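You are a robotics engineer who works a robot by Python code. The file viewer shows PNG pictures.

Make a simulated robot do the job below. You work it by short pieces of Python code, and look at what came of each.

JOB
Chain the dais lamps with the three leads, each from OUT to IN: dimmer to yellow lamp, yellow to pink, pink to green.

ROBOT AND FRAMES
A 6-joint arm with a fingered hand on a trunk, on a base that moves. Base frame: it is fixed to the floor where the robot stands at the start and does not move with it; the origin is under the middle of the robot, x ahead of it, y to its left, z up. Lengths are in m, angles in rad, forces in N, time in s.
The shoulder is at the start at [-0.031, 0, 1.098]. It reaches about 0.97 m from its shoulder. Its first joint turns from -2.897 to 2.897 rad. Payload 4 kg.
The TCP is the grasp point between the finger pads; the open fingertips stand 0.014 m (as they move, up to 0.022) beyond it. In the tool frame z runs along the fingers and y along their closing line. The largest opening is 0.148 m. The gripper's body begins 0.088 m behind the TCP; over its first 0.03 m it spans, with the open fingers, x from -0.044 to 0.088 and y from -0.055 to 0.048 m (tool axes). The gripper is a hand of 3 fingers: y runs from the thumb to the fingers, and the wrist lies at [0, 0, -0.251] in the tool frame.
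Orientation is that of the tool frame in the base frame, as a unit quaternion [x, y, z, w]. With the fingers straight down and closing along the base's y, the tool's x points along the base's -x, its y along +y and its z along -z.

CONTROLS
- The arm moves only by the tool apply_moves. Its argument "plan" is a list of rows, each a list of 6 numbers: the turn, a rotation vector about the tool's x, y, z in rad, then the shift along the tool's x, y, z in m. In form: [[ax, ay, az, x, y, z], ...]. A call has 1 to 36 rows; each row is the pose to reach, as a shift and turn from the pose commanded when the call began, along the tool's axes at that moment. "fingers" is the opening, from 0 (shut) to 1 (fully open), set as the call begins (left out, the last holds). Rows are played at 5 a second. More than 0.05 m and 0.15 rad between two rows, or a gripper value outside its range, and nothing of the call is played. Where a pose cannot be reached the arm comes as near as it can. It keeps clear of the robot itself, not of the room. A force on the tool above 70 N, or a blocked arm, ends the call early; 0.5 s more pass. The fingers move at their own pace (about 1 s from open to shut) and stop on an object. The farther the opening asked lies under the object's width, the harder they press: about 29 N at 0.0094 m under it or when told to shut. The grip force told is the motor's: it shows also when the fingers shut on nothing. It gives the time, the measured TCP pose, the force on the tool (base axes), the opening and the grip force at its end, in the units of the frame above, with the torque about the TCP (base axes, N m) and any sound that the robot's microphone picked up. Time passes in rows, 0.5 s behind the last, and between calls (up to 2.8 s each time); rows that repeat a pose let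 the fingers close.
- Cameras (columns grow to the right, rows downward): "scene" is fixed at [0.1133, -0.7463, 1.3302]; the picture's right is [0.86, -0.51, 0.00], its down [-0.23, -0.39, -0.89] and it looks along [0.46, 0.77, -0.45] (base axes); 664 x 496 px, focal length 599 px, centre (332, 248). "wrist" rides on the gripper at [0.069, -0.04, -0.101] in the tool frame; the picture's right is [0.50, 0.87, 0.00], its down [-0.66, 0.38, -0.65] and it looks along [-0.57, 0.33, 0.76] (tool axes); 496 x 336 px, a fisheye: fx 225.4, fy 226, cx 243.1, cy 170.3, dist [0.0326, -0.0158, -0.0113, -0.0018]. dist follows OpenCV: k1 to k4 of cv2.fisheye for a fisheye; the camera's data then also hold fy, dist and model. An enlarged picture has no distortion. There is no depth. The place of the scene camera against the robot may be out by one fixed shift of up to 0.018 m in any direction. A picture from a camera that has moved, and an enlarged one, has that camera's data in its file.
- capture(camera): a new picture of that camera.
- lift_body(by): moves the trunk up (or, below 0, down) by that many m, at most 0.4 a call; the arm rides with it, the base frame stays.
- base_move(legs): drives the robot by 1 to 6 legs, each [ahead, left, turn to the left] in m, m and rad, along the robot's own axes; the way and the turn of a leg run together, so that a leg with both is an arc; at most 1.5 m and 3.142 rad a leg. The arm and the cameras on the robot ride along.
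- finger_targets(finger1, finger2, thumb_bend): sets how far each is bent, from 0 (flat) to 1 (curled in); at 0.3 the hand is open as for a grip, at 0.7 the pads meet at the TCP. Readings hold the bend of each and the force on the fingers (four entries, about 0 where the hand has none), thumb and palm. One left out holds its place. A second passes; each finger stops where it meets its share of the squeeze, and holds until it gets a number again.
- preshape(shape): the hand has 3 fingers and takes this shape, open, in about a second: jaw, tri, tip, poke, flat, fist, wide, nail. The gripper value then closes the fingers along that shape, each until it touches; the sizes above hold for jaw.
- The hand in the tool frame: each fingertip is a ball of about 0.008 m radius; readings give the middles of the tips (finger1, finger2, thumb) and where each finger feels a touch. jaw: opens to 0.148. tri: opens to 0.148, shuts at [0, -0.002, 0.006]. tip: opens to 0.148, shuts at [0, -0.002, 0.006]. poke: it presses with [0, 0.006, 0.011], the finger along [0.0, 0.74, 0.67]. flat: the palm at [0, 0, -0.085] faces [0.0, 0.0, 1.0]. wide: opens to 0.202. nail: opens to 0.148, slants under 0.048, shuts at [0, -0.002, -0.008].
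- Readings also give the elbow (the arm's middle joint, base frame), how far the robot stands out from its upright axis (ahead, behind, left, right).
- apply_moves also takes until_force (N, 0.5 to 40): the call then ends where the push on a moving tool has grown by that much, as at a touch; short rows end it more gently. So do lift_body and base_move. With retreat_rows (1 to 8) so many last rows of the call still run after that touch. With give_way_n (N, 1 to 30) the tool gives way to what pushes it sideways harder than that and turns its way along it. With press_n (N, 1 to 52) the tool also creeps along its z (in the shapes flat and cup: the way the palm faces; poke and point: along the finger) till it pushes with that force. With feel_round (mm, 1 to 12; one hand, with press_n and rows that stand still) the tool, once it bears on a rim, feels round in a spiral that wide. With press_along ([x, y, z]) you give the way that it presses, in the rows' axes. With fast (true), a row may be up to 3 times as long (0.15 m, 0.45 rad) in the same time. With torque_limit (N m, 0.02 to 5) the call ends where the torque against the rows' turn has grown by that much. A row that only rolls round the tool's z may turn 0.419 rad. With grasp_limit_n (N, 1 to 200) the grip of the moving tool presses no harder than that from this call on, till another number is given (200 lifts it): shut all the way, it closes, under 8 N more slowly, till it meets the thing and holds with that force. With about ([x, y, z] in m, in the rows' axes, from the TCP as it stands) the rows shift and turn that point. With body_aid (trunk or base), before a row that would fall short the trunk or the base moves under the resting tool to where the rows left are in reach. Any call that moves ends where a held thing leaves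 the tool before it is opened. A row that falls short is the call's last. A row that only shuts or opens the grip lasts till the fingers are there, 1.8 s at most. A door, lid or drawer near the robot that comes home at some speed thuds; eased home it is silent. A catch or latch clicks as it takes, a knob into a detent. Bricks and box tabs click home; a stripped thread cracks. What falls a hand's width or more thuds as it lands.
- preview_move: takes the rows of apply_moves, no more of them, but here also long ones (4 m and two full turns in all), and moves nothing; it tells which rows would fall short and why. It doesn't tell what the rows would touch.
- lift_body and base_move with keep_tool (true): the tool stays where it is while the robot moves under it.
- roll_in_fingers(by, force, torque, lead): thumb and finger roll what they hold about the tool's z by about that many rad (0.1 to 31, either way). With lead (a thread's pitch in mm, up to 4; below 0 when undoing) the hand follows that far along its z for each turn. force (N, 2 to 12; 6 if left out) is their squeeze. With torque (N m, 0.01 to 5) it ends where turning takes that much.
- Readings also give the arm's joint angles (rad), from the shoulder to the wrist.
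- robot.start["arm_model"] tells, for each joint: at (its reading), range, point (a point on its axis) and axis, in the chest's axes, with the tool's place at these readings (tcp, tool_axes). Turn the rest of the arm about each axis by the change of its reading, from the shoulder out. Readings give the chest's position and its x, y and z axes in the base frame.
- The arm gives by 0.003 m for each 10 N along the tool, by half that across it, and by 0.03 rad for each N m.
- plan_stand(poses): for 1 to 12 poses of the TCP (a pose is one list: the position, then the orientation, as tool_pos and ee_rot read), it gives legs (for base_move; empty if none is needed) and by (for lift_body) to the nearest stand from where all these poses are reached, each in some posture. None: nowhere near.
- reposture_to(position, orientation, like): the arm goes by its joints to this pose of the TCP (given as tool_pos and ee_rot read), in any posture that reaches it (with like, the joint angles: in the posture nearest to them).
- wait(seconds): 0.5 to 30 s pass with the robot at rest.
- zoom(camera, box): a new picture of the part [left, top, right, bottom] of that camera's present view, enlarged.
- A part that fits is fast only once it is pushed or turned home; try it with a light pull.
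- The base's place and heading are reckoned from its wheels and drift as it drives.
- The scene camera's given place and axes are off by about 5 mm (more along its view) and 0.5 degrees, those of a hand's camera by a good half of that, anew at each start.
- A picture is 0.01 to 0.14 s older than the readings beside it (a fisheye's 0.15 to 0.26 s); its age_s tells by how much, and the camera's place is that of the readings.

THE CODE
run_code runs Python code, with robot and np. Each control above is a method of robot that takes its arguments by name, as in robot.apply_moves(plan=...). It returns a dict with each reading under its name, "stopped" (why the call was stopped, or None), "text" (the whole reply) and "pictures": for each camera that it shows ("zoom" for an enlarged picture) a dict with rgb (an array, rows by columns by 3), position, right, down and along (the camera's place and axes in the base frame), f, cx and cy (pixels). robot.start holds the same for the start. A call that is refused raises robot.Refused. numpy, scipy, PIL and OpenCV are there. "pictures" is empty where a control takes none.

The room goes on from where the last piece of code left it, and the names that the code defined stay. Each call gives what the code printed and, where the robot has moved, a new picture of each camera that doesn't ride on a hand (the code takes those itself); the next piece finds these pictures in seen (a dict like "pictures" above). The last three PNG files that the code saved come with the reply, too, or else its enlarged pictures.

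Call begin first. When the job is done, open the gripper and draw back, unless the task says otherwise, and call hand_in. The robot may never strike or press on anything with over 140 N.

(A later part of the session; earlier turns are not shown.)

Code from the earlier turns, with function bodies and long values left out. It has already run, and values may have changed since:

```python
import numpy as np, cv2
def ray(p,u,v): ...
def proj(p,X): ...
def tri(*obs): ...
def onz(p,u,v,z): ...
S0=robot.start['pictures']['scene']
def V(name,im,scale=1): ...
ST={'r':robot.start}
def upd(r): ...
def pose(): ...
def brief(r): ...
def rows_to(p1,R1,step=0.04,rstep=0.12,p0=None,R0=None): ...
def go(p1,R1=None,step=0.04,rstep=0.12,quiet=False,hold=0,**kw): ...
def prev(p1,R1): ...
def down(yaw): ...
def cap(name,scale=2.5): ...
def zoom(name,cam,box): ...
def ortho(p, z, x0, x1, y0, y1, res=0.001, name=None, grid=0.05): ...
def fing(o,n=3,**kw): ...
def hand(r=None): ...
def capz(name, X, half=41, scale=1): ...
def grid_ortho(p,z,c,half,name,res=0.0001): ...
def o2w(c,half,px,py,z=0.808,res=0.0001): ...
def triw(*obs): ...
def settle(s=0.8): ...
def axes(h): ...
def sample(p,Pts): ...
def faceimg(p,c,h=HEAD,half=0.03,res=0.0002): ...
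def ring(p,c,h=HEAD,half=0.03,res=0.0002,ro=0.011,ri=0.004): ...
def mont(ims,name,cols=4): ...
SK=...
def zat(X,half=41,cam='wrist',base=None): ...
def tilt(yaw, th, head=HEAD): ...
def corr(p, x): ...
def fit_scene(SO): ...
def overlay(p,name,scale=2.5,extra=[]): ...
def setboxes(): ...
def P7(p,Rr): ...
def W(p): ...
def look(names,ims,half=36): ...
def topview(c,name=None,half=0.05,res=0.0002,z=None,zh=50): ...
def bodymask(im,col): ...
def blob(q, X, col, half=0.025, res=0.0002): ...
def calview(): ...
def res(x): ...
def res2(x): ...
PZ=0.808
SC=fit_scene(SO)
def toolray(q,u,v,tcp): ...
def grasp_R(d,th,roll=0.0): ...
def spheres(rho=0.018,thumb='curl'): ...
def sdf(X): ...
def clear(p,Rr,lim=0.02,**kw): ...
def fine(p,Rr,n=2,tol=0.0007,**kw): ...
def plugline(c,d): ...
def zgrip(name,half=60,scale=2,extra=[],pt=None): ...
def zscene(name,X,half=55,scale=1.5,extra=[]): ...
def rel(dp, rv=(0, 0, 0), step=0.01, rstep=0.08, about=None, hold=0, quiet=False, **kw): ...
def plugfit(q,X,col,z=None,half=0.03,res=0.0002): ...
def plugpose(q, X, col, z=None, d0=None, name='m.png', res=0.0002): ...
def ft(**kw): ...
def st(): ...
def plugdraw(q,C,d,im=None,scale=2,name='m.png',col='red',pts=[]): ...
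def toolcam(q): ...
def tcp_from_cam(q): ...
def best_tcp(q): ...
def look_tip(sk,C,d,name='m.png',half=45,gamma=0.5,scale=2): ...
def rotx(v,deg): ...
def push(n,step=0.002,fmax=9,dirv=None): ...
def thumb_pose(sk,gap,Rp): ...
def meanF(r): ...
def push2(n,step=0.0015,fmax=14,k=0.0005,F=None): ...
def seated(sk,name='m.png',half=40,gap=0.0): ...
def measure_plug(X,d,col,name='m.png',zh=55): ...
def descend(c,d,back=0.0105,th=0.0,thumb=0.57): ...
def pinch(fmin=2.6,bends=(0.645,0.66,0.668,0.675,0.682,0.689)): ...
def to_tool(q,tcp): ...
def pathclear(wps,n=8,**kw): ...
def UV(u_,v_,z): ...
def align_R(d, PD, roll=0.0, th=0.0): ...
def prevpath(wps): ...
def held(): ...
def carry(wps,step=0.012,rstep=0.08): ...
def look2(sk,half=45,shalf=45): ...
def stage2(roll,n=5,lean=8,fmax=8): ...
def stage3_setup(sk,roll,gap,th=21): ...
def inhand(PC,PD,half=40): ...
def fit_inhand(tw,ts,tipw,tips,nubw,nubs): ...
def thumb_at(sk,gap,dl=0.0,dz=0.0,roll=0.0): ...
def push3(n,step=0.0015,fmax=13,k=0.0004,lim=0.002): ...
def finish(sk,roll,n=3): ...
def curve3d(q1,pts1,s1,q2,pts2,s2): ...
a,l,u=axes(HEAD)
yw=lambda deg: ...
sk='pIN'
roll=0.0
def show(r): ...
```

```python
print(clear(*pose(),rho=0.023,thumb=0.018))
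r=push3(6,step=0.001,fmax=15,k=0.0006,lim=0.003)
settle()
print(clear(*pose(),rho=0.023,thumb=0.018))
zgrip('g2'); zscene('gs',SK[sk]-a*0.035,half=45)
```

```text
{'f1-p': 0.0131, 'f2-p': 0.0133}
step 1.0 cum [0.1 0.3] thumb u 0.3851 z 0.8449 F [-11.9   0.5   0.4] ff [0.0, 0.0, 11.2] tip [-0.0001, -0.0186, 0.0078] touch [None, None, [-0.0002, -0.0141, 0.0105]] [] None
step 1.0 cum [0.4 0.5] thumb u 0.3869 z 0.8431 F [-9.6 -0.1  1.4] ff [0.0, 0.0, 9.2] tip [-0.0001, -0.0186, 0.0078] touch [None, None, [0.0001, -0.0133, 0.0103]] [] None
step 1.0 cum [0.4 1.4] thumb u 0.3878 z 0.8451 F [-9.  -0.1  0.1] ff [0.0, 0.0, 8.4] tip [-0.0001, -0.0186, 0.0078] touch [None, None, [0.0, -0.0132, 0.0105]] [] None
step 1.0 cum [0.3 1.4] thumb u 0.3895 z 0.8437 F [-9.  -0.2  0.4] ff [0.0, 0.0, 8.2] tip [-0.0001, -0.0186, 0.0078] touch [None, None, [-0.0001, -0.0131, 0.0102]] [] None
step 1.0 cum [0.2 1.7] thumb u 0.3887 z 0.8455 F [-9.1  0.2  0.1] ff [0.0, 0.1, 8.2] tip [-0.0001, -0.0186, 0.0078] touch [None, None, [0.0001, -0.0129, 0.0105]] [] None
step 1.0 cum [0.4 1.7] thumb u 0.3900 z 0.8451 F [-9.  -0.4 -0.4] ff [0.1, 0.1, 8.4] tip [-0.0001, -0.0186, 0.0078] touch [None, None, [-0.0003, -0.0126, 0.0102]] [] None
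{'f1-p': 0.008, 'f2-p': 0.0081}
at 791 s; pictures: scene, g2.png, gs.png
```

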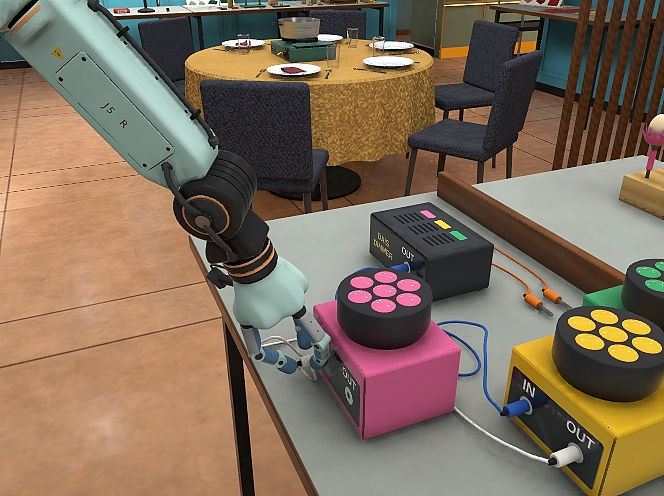

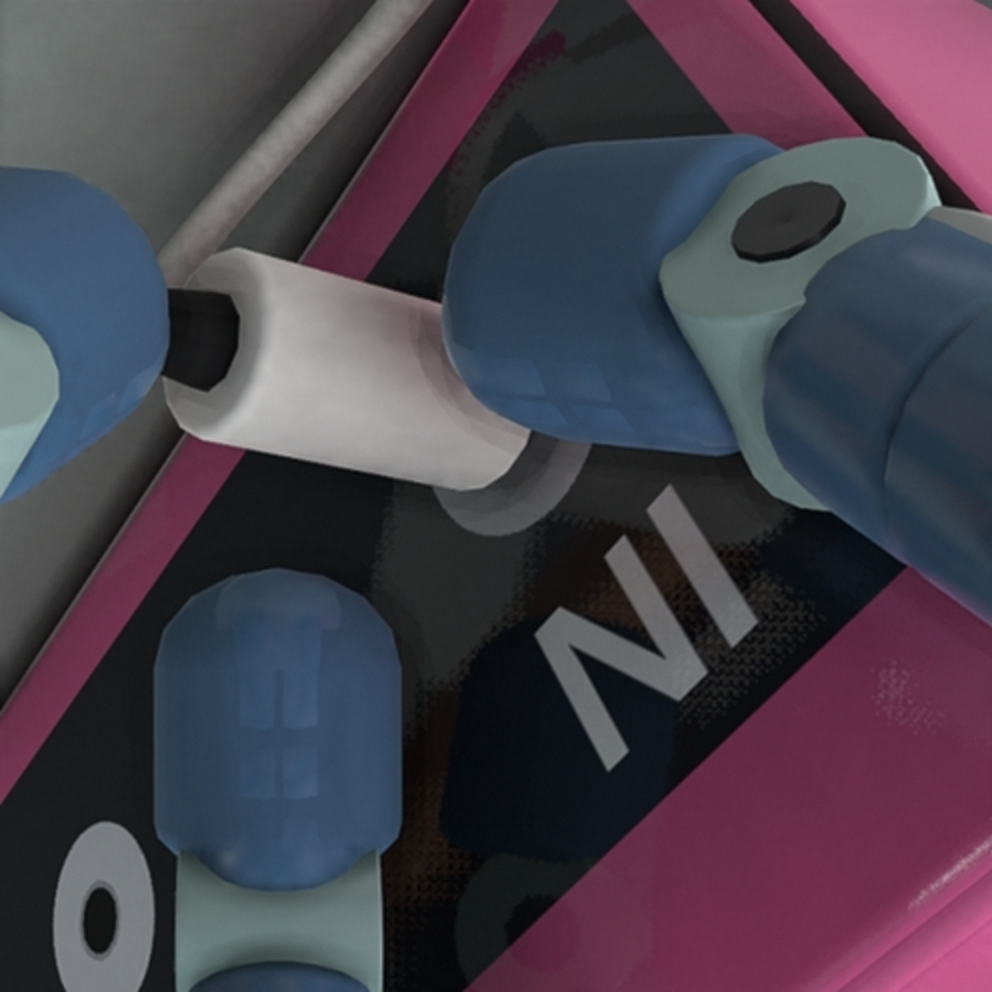

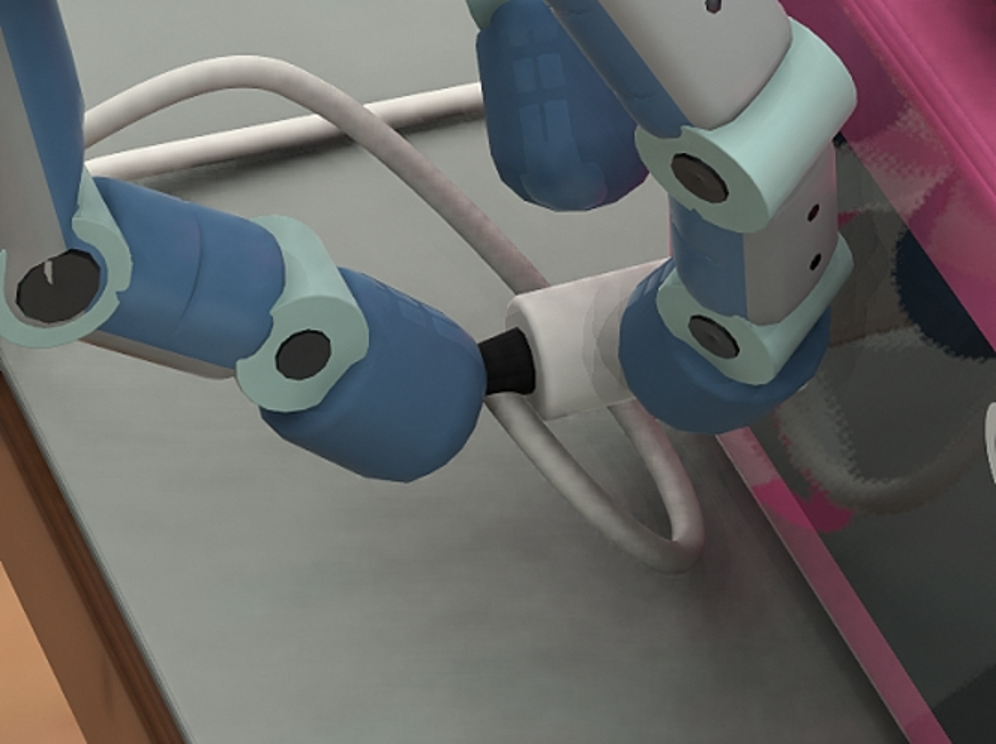

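```python
r=push3(5,step=0.001,fmax=14,k=0.0006,lim=0.002)
print(clear(*pose(),rho=0.023,thumb=0.018))
zgrip('g2')
```

```text
step 1.0 cum [-0.  0.] thumb u 0.3903 z 0.8442 F [-9.  -0.4  0.1] ff [0.0, 0.0, 8.2] tip [-0.0001, -0.0186, 0.0078] touch [None, None, [-0.0005, -0.013, 0.0097]] [] None
step 1.0 cum [-0.3  0. ] thumb u 0.3926 z 0.8450 F [-9.4 -0.2  0. ] ff [0.0, 0.0, 8.3] tip [-0.0001, -0.0186, 0.0078] touch [None, None, [0.0005, -0.0129, 0.0103]] ['heard: snap'] None
{'f1-p': 0.0055, 'f2-p': 0.0057}
at 794 s; pictures: scene, g2.png
```

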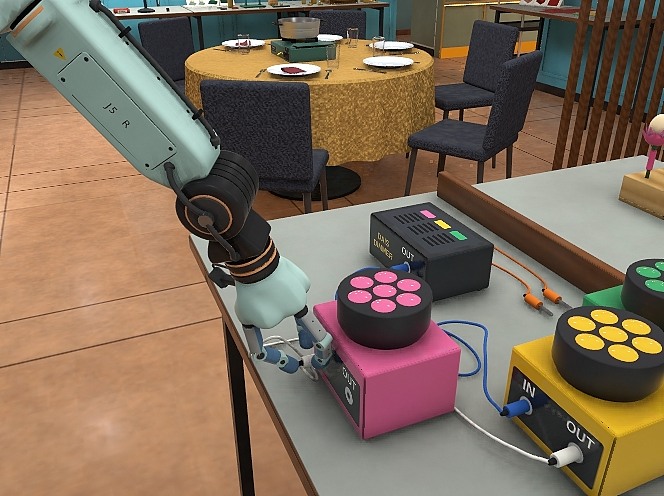

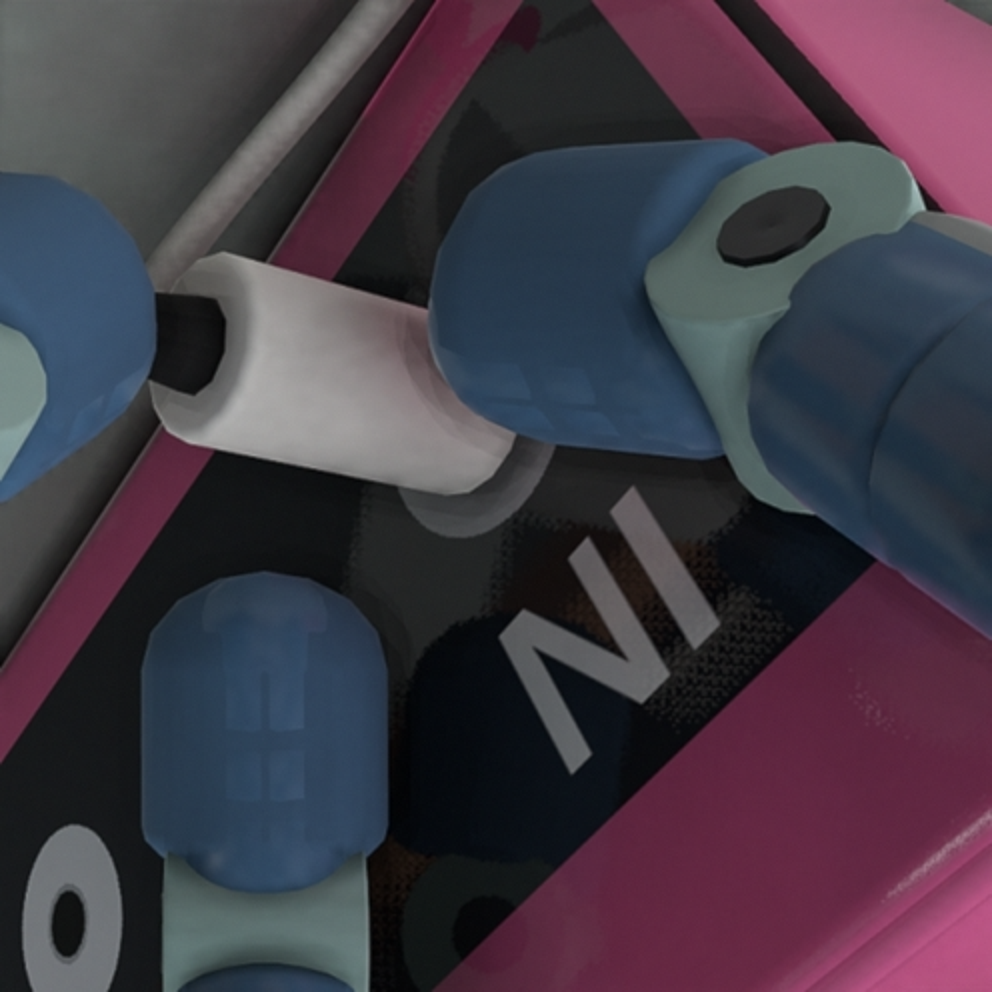

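```python
finish(sk,roll)
seated(sk)
zscene('gs',SK[sk]-a*0.02,half=45)
rel([0,0,0],grasp_limit_n=8,quiet=True)
```

```text
step 1.2 cum [-0.1 -0.1] thumb u 0.3934 z 0.8439 F [-9.   0.  -0.2] ff [0.0, 0.0, 8.1] tip [-0.0001, -0.0186, 0.0078] touch [None, None, [0.0003, -0.0132, 0.0093]] [] None
step 1.2 cum [-0.1 -0.2] thumb u 0.3937 z 0.8447 F [-10.6  -1.    0.1] ff [0.0, 0.1, 10.0] tip [-0.0001, -0.0186, 0.0078] touch [None, None, [0.0002, -0.013, 0.0102]] [] None
step 1.2 cum [-0.5 -0.2] thumb u 0.3946 z 0.8434 F [-12.4   1.    1.4] ff [0.0, 0.1, 11.2] tip [-0.0001, -0.0186, 0.0078] touch [None, None, [0.0005, -0.0126, 0.0104]] [] None
fingers w 0.0306 bend [0.6, 0.6, 0.6] tips [[0.0225, 0.0131, 0.0061], [-0.0226, 0.0132, 0.0064], [0.0003, -0.0266, 0.0057]] ff 0.2 [0.0, 0.0, 0.0, 0.0, 0.1, 0.1]
   touch None F [-0.5, -0.2, -0.7] pos [0.3829, -0.1771, 0.8584] None
t 802.4 pos [0.3814, -0.1765, 0.9023] q [0.739, 0.648, 0.123, 0.137] F [0.0, 0.4, 0.2] T [0.01, -0.03, 0.02] w 0.0305 ff 0.0 stop None
at 804 s; pictures: scene, m.png, gs.png
```

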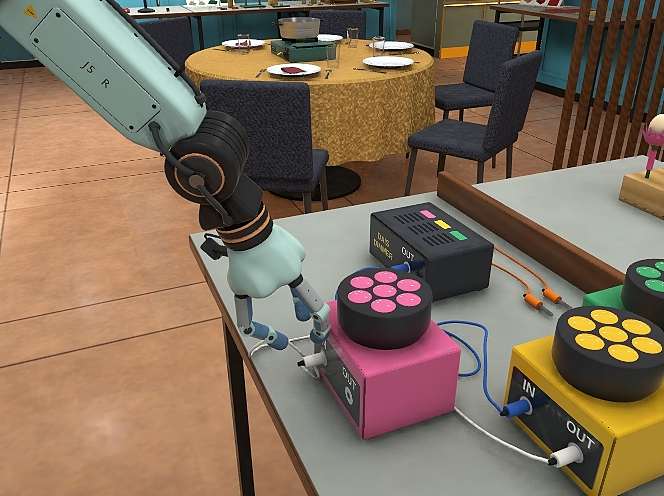

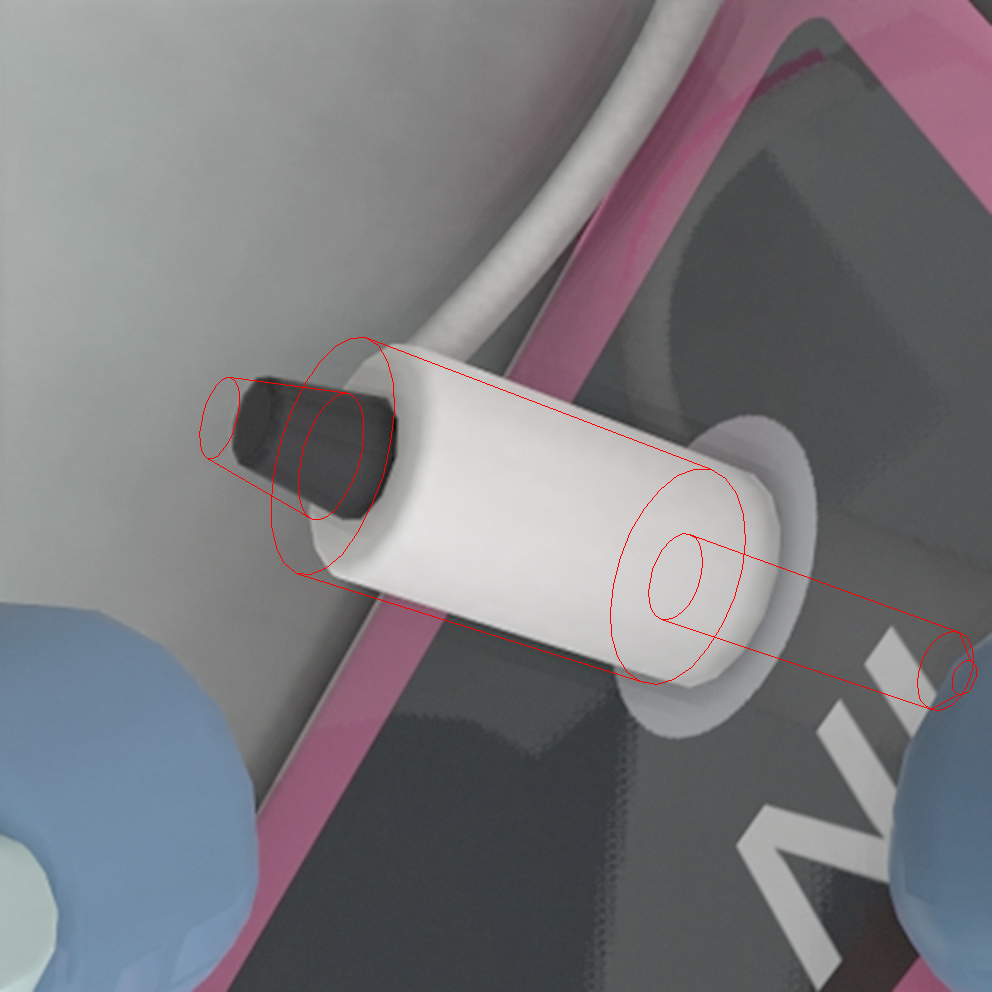

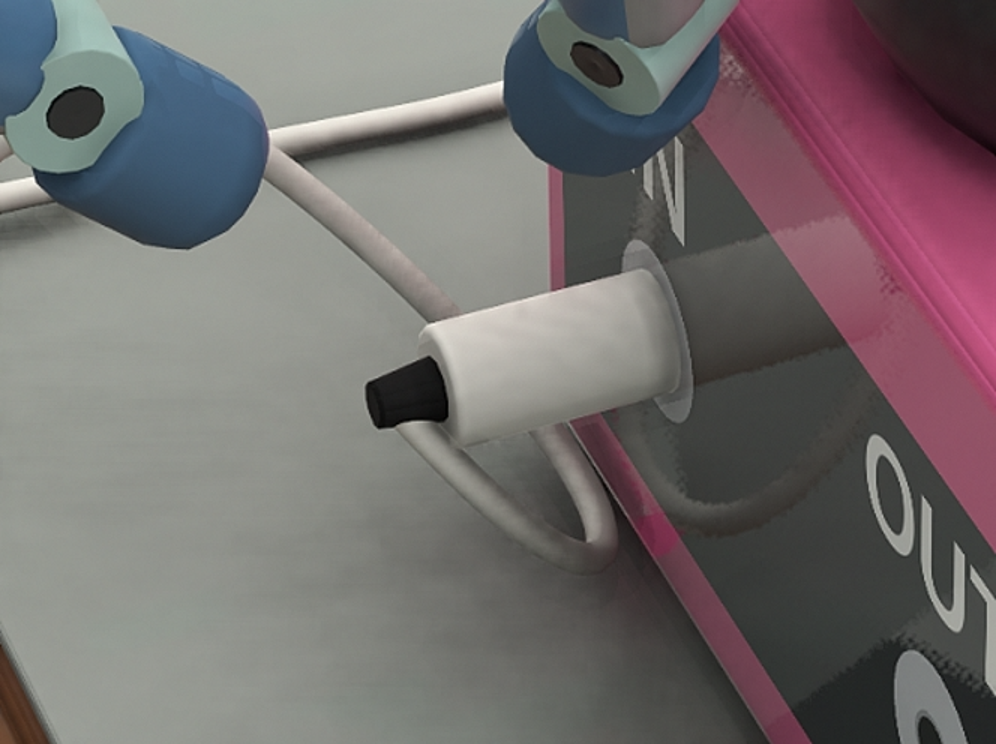

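```python
rel([-0.02,0,0.08],step=0.02,quiet=True)
go([0.40,-0.19,1.08],down(-3.14),step=0.03)
Rq=down(-np.pi).as_quat()
gI=SK['gIN']; Rr_=grasp_R(a,0,-1.0)
poses=[list(np.r_[0.81,-0.18,0.815,Rq]),list(np.r_[0.85,-0.18,0.815,Rq]),list(np.r_[0.85,-0.18,0.95,Rq]),list(np.r_[gI-a*0.05,Rr_.as_quat()])]
print(robot.plan_stand(poses=[[float(v) for v in p] for p in poses])['text'])
print(ST['r']['text'])
```

```text
t 807.9 pos [0.3969, -0.1916, 1.0789] q [1.0, -0.001, -0.002, 0.002] F [-0.2, -0.1, -0.9] T [0.03, -0.02, -0.03] w 0.0305 ff 0.0 stop None
legs: [[0.525, -0.15, 0.0]]
by: -0.2
time: 807.9
tool_pos: [0.3969, -0.1916, 1.0789]
ee_rot: [1.0, -0.001, -0.002, 0.002]
force: [-0.2, -0.1, -0.9]
ft_torque: [0.03, -0.02, -0.03]
width: 0.0305
finger_force: 0.0
shape: fingers
bend: [0.6, 0.6, 0.6]
finger forces: [0.1, 0.0, 0.0, 0.1, 0.0, 0.0]
fingertips: [[0.0225, 0.0131, 0.0061], [-0.0226, 0.0132, 0.0064], [0.0003, -0.0266, 0.0057]]
joint angles: [0.344, 0.545, 0.0, 1.086, 0.049, 1.368, 1.229]
elbow: [0.0701, -0.0731, 1.3628]
joints allow a turn about the tool's z of: [1.745, -4.189]
trunk travel left (down, up): [-0.25, 0.067]
robot x, y, heading: [-0.157, -0.0001, 0.002]
stands out: [0.646, 0.293, 0.354, 0.26]
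chest position: [-0.2168, 0.0002, 1.1032]
chest axes: [[0.988, 0.0055, -0.1543], [-0.0056, 1.0, 0.0], [0.1543, 0.0009, 0.988]]
at 808 s; pictures: scene
```

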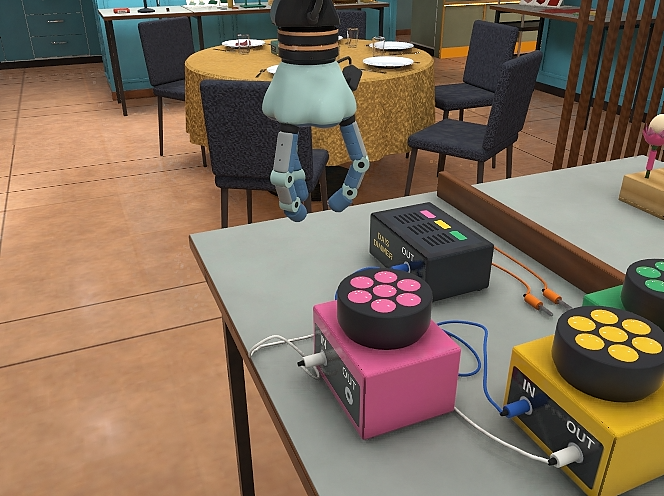

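```python
r=upd(robot.base_move(legs=[[0.257,0,0]])); brief(r); print(r['robot x, y, heading'])
go([0.56,-0.03,1.10],down(-2.6),step=0.03); fing(0.8); settle()
cap('w0',2)
```

```text
t 810.2 pos [0.6534, -0.1911, 1.0804] q [1.0, -0.002, -0.001, -0.001] F [-0.1, -0.7, -0.9] T [-0.02, 0.04, 0.01] w 0.0305 ff 0.0 stop None
[0.1058, 0.0042, 0.005]
t 812.1 pos [0.5601, -0.0312, 1.0996] q [0.963, 0.269, 0.002, -0.001] F [0.1, -0.5, 0.3] T [0.02, -0.02, 0.01] w 0.0305 ff 0.2 stop None
at 814 s; pictures: scene, w0.png
```

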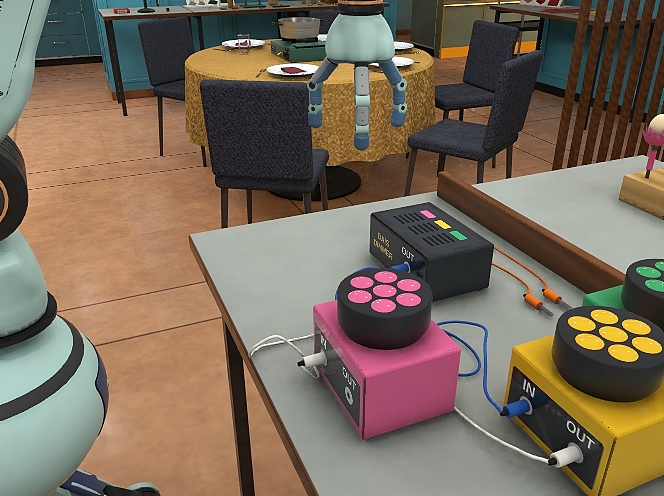

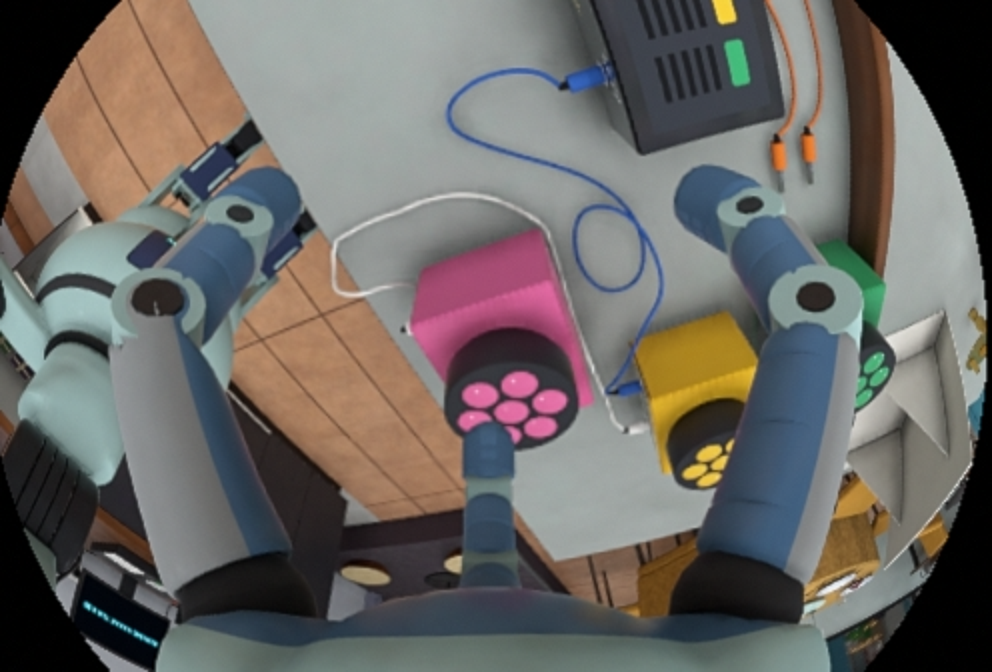

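```python
s=corr(S0,SC)
for px in [(107,385),(100,350),(47,295),(98,430)]:
    o=s['position']; X=onz(s,px[0],px[1],0.8); dd=X-o
    for yy in (0.0,-0.05):
        t=(yy-o[1])/dd[1]; print(px,yy,(o+dd*t).round(3))
prevpath([(np.array([0.78,-0.2,1.0]),down(-3.14)),(np.array([0.81,-0.18,0.87]),down(-3.14)),(np.array([0.81,-0.18,0.815]),down(-3.14)),(np.array([0.85,-0.18,0.815]),down(-3.14))])
prevpath([(np.array([0.70,-0.25,1.0]),down(-1.7)),(gI-a*0.07+[0,0,0.1],Rr_),(gI-a*0.05,Rr_)])
```

```text
(107, 385) 0.0 [ 0.166 -0.     0.775]
(107, 385) -0.05 [ 0.162 -0.05   0.813]
(100, 350) 0.0 [0.167 0.    0.835]
(100, 350) -0.05 [ 0.163 -0.05   0.869]
(47, 295) 0.0 [0.121 0.    0.938]
(47, 295) -0.05 [ 0.12  -0.05   0.965]
(98, 430) 0.0 [0.141 0.    0.702]
(98, 430) -0.05 [ 0.139 -0.05   0.745]
would fall short: row 1, 2, 3, 4 (row 1: the arm is stretched; short by 0.038 m and 0.07 rad; no clear posture reaches the last pose from here; it does with the base 0.2 m ahead and 0.0 to the left; with body_aid the robot looks for a place from which the rows are in reach)
fingertips at the last pose, as now bent (base frame): [[0.907, -0.213, 0.809], [0.791, -0.213, 0.809], [0.849, -0.113, 0.808]]
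every row is in reach
fingertips at the last pose, as now bent (base frame): [[0.732, -0.32, 0.791], [0.724, -0.382, 0.889], [0.628, -0.338, 0.84]]
at 814 s; pictures: scene
```

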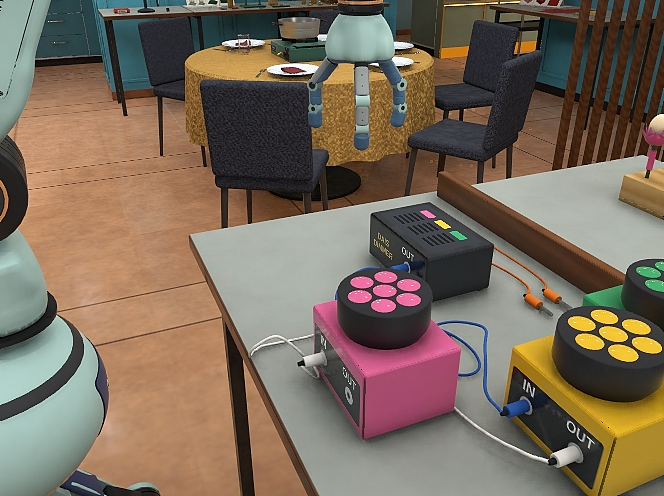

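```python
r=upd(robot.base_move(legs=[[0.0,-0.10,0],[0.10,0,0]])); brief(r); print(r['robot x, y, heading'])
WP=[(np.array([0.76,-0.19,1.03]),down(-3.14)),(np.array([0.81,-0.18,0.87]),down(-3.14)),(np.array([0.81,-0.18,0.815]),down(-3.14)),(np.array([0.85,-0.18,0.815]),down(-3.14))]
prevpath(WP)
go(*WP[0],step=0.03); fing(0.7); settle()
cap('w0',2)
qq=W(robot.capture(camera='wrist')['pictures']['wrist'])
ortho(qq,0.805,0.55,0.95,-0.45,0.2,res=0.0006,name='o.png')
ims=[]; look(['gIN','dOUT','yIN'],ims); mont(ims,'m.png')
```

```text
t 817.1 pos [0.6621, -0.1338, 1.0995] q [0.964, 0.267, 0.001, -0.002] F [0.4, 0.2, -0.6] T [-0.03, 0.0, 0.02] w 0.1171 ff 0.0 stop None
[0.2044, -0.0997, -0.0]
every row is in reach
fingertips at the last pose, as now bent (base frame): [[0.908, -0.212, 0.809], [0.792, -0.212, 0.809], [0.85, -0.112, 0.809]]
t 818.5 pos [0.7609, -0.1889, 1.0306] q [1.0, -0.001, 0.0, -0.001] F [-0.5, 0.4, -0.9] T [-0.06, -0.01, 0.07] w 0.1171 ff 0.0 stop None
gIN [-0.0019 -0.0145  0.0032] 0.37
dOUT [0.0016 0.0121 0.0082] 0.32
yIN [-0.0019 -0.0149  0.015 ] 0.27
at 821 s; pictures: scene, w0.png, o.png, m.png
```

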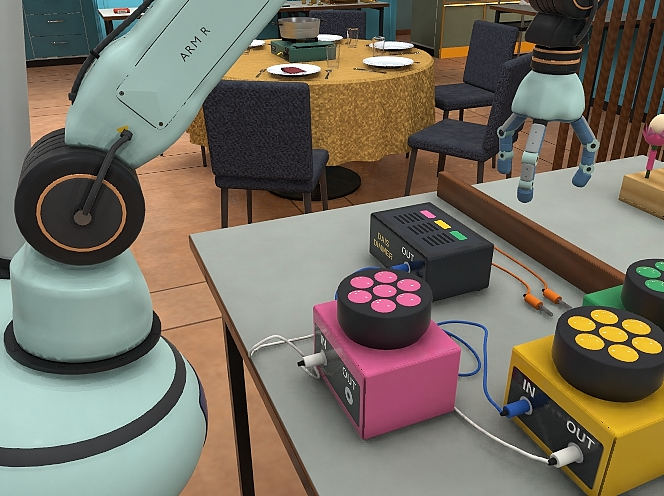

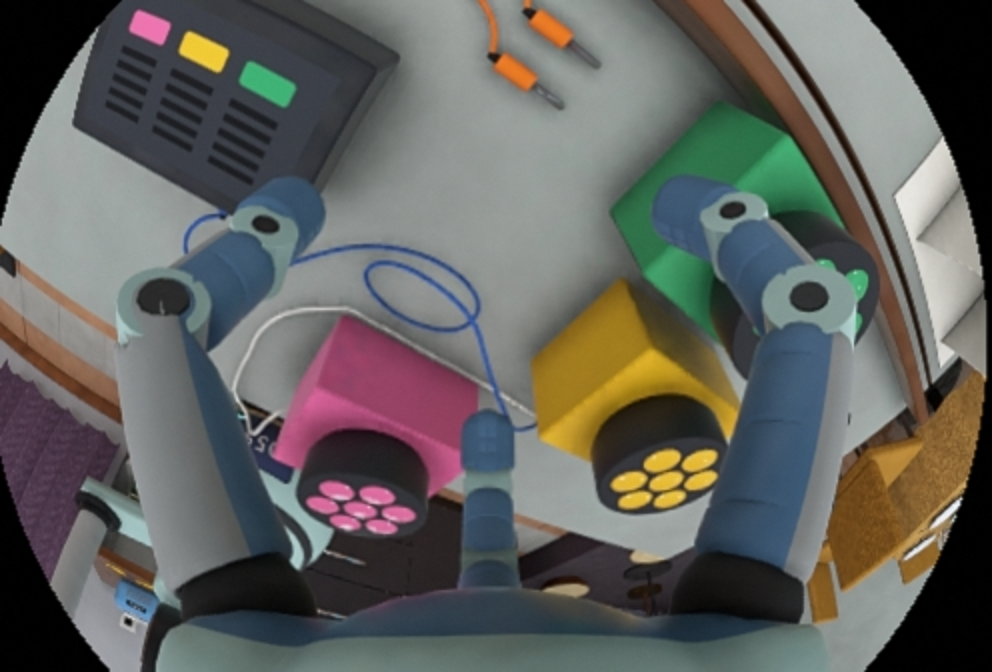

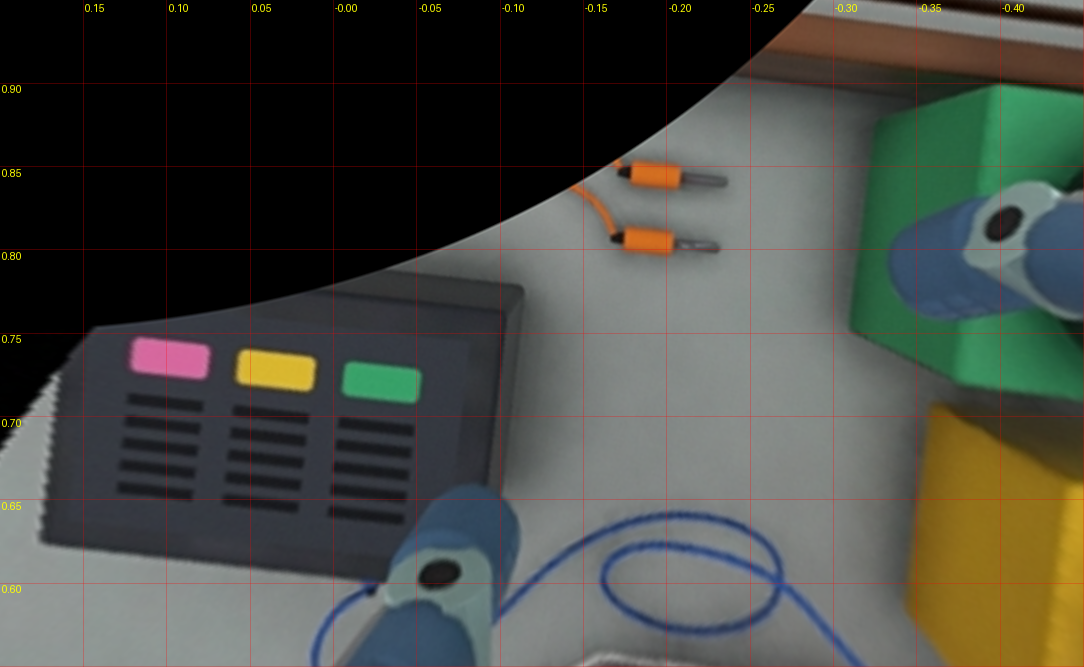

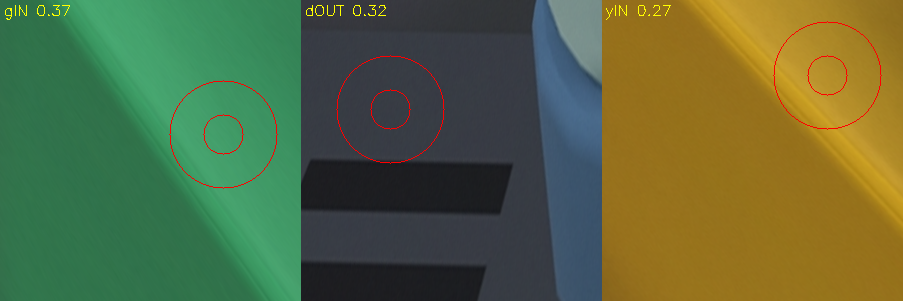

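```python
go([0.70,-0.25,1.03],down(-1.7),step=0.03); settle()
ims=[]; look(['gIN'],ims)
cap('w1',2)
go([0.79,-0.05,1.03],down(-0.6),step=0.03); settle()
cap('w0',2)
qq=W(robot.capture(camera='wrist')['pictures']['wrist'])
ortho(qq,0.803,0.70,0.98,-0.30,0.25,res=0.0005,name='o.png')
```

```text
t 823.5 pos [0.6999, -0.2504, 1.0293] q [0.751, 0.66, 0.002, 0.0] F [-0.1, 0.5, -0.2] T [0.01, 0.05, 0.0] w 0.1024 ff 0.1 stop None
gIN [-0.0001 -0.0004 -0.0024] 0.95
t 826.8 pos [0.791, -0.0511, 1.0282] q [0.294, 0.956, -0.004, 0.0] F [1.1, 0.7, 0.2] T [-0.01, 0.01, 0.01] w 0.1024 ff 0.0 stop None
at 828 s; pictures: scene, w1.png, w0.png, o.png
```

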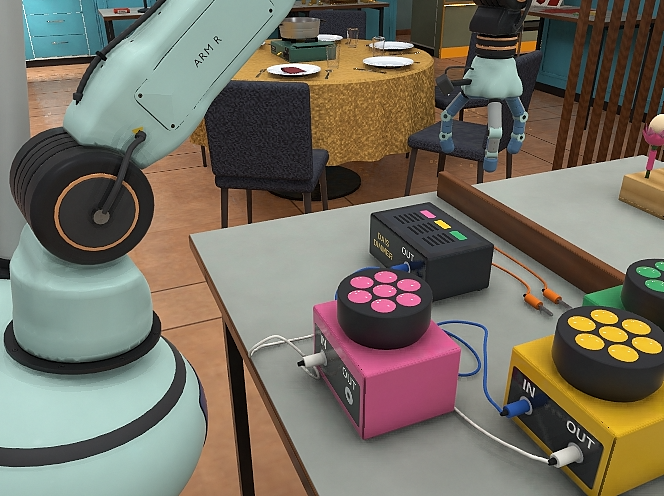

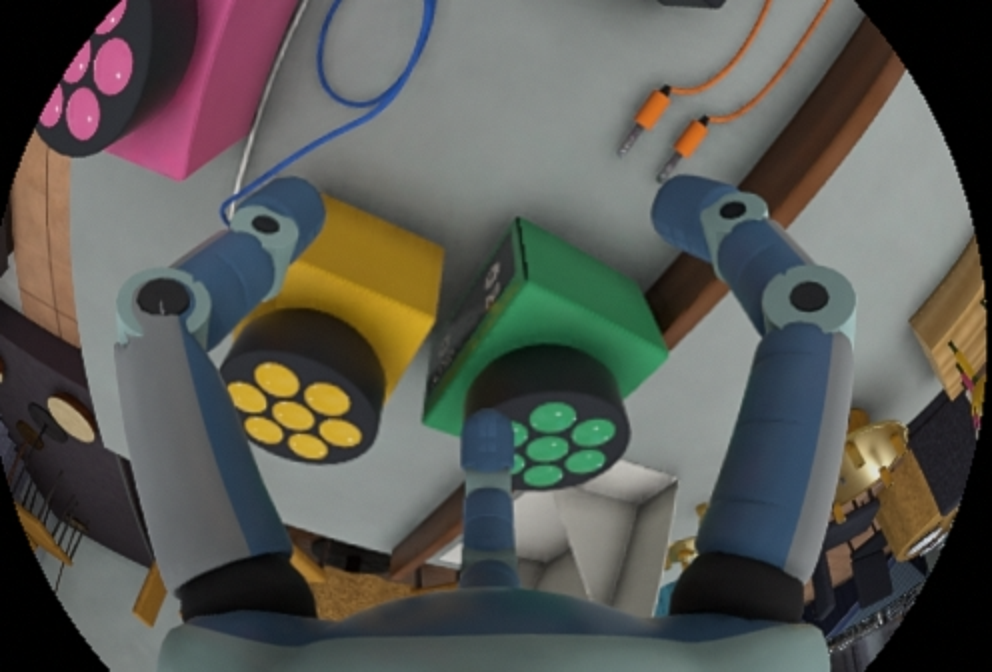

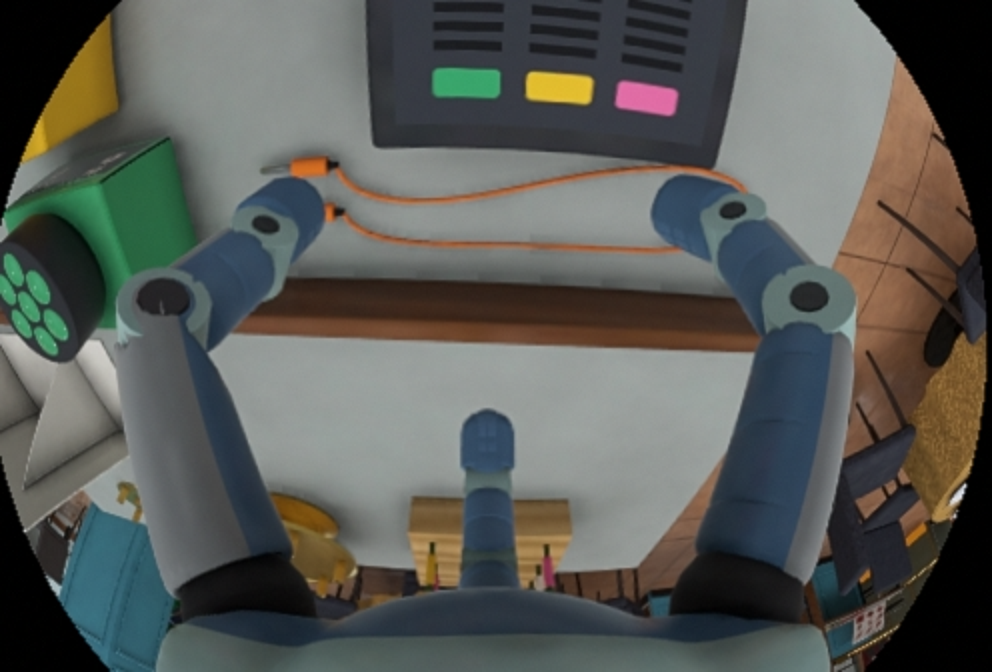

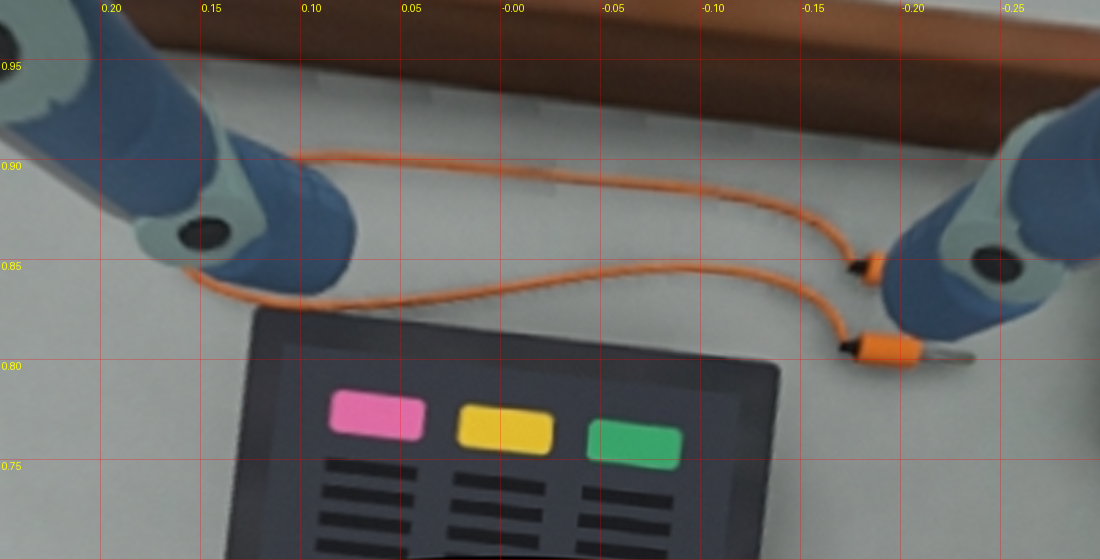

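```python
c=np.array([0.805,-0.192,PZ]); d=np.array([-0.1,-1,0]); d/=np.linalg.norm(d)
Rg=grasp_R(d,0); pg=c-d*0.0105; pg[2]=0.8155
WP=[pose(),(np.array([0.80,-0.17,1.0]),Rg),(pg+[0,0,0.045],Rg),(pg,Rg)]
print(pathclear(WP,rho=0.035,thumb=0.035))
fing(0.4,grasp_limit_n=8)
go(*WP[1],step=0.03,quiet=True); go(*WP[2],step=0.02,hold=1); settle()
c,d=measure_plug(c,d,'orange')
```

```text
{'f1-table': -0.0, 'f2-table': -0.0, 'th-table': -0.0, 'pin-table': 0.0035}
t 836.5 pos [0.8072, -0.1836, 0.8601] q [0.999, -0.048, -0.002, 0.0] F [-0.4, 0.1, -0.7] T [0.01, -0.01, -0.01] w 0.0605 ff 0.0 stop None
plug [ 0.8049 -0.1891  0.808 ] [-0.1075 -0.9942  0.    ] width 0.0159 tcp-cam [1.9 1.6 1.2]
at 837 s; pictures: scene, m.png
```

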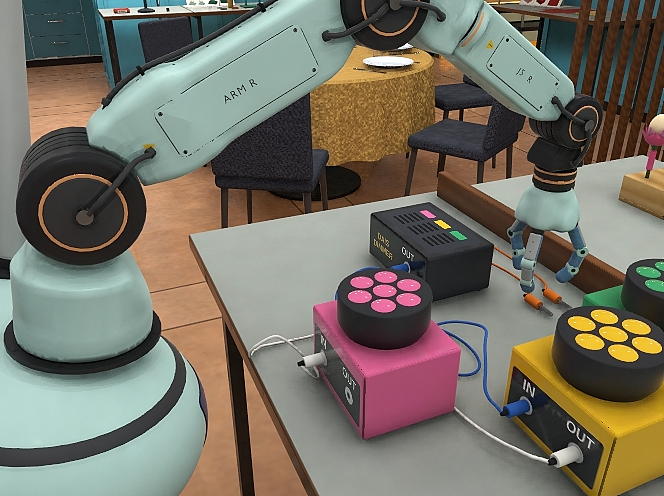

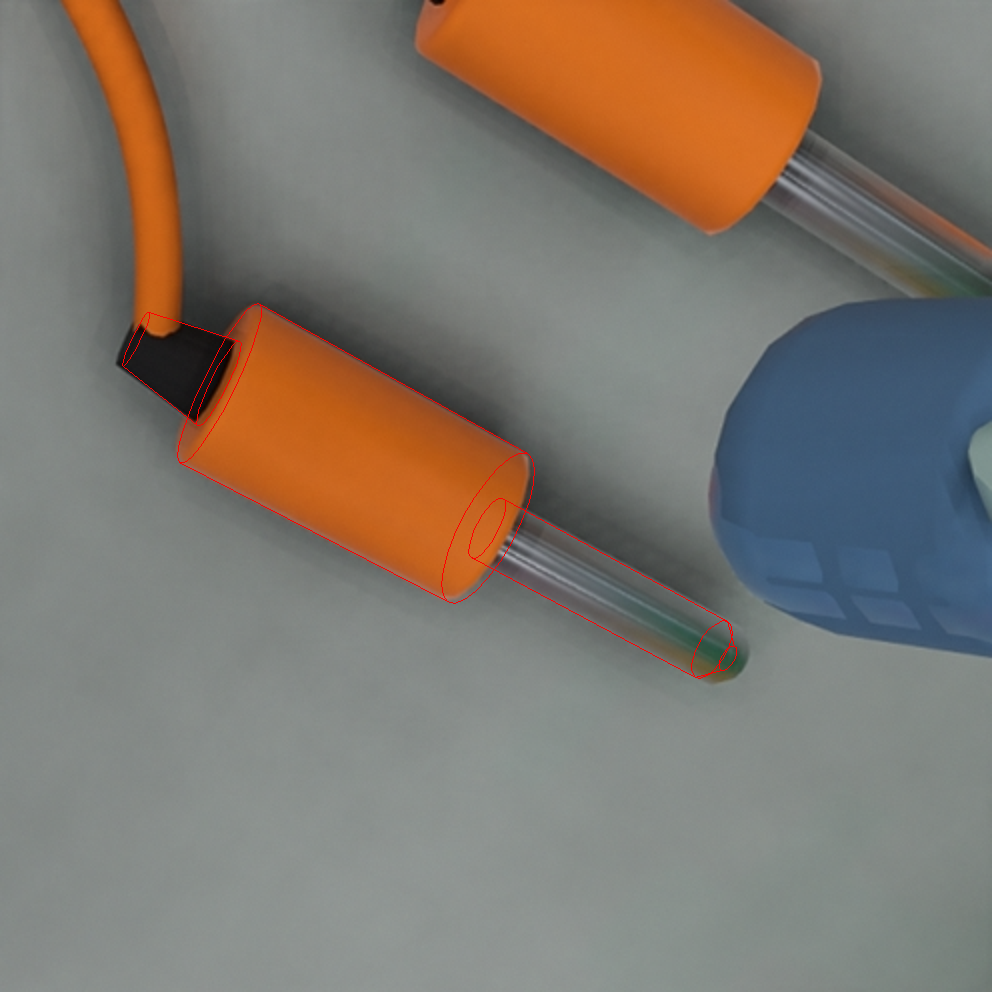

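```python
c=c+np.array([0.0008,0.0006,0])
pg=descend(c,d)
qw=zgrip('g2'); tw=toolcam(qw); plugdraw(tw,np.array([0,0.0105,0.0075]),np.array([0,1.,0]),name='g2.png')
zscene('gs',c,half=42)
```

```text
hover err [-1.  -0.5 16.4]
t 844.5 pos [0.8057, -0.1762, 0.8157] q [0.999, -0.053, 0.005, 0.002] F [-0.9, -0.2, -0.2] T [0.01, -0.02, -0.01] w 0.0344 ff 0.3 stop stopped in row 11: the force on the tool changed by as much as was asked; the commanded pose now lies on the row's line, as far along as the tool got
fingers w 0.0344 bend [0.62, 0.62, 0.56] tips [[0.0188, 0.0122, 0.0058], [-0.0189, 0.0116, 0.0056], [-0.0004, -0.034, 0.0058]] ff 0.3 [0.3, 0.0, 0.0, 0.0, 0.0, 0.0]
   touch [[0.0196, 0.009, 0.0148], None, None] F [0.3, 0.1, 0.4] pos [0.8045, -0.1755, 0.8151] None
at 845 s; pictures: scene, g2.png, gs.png
```

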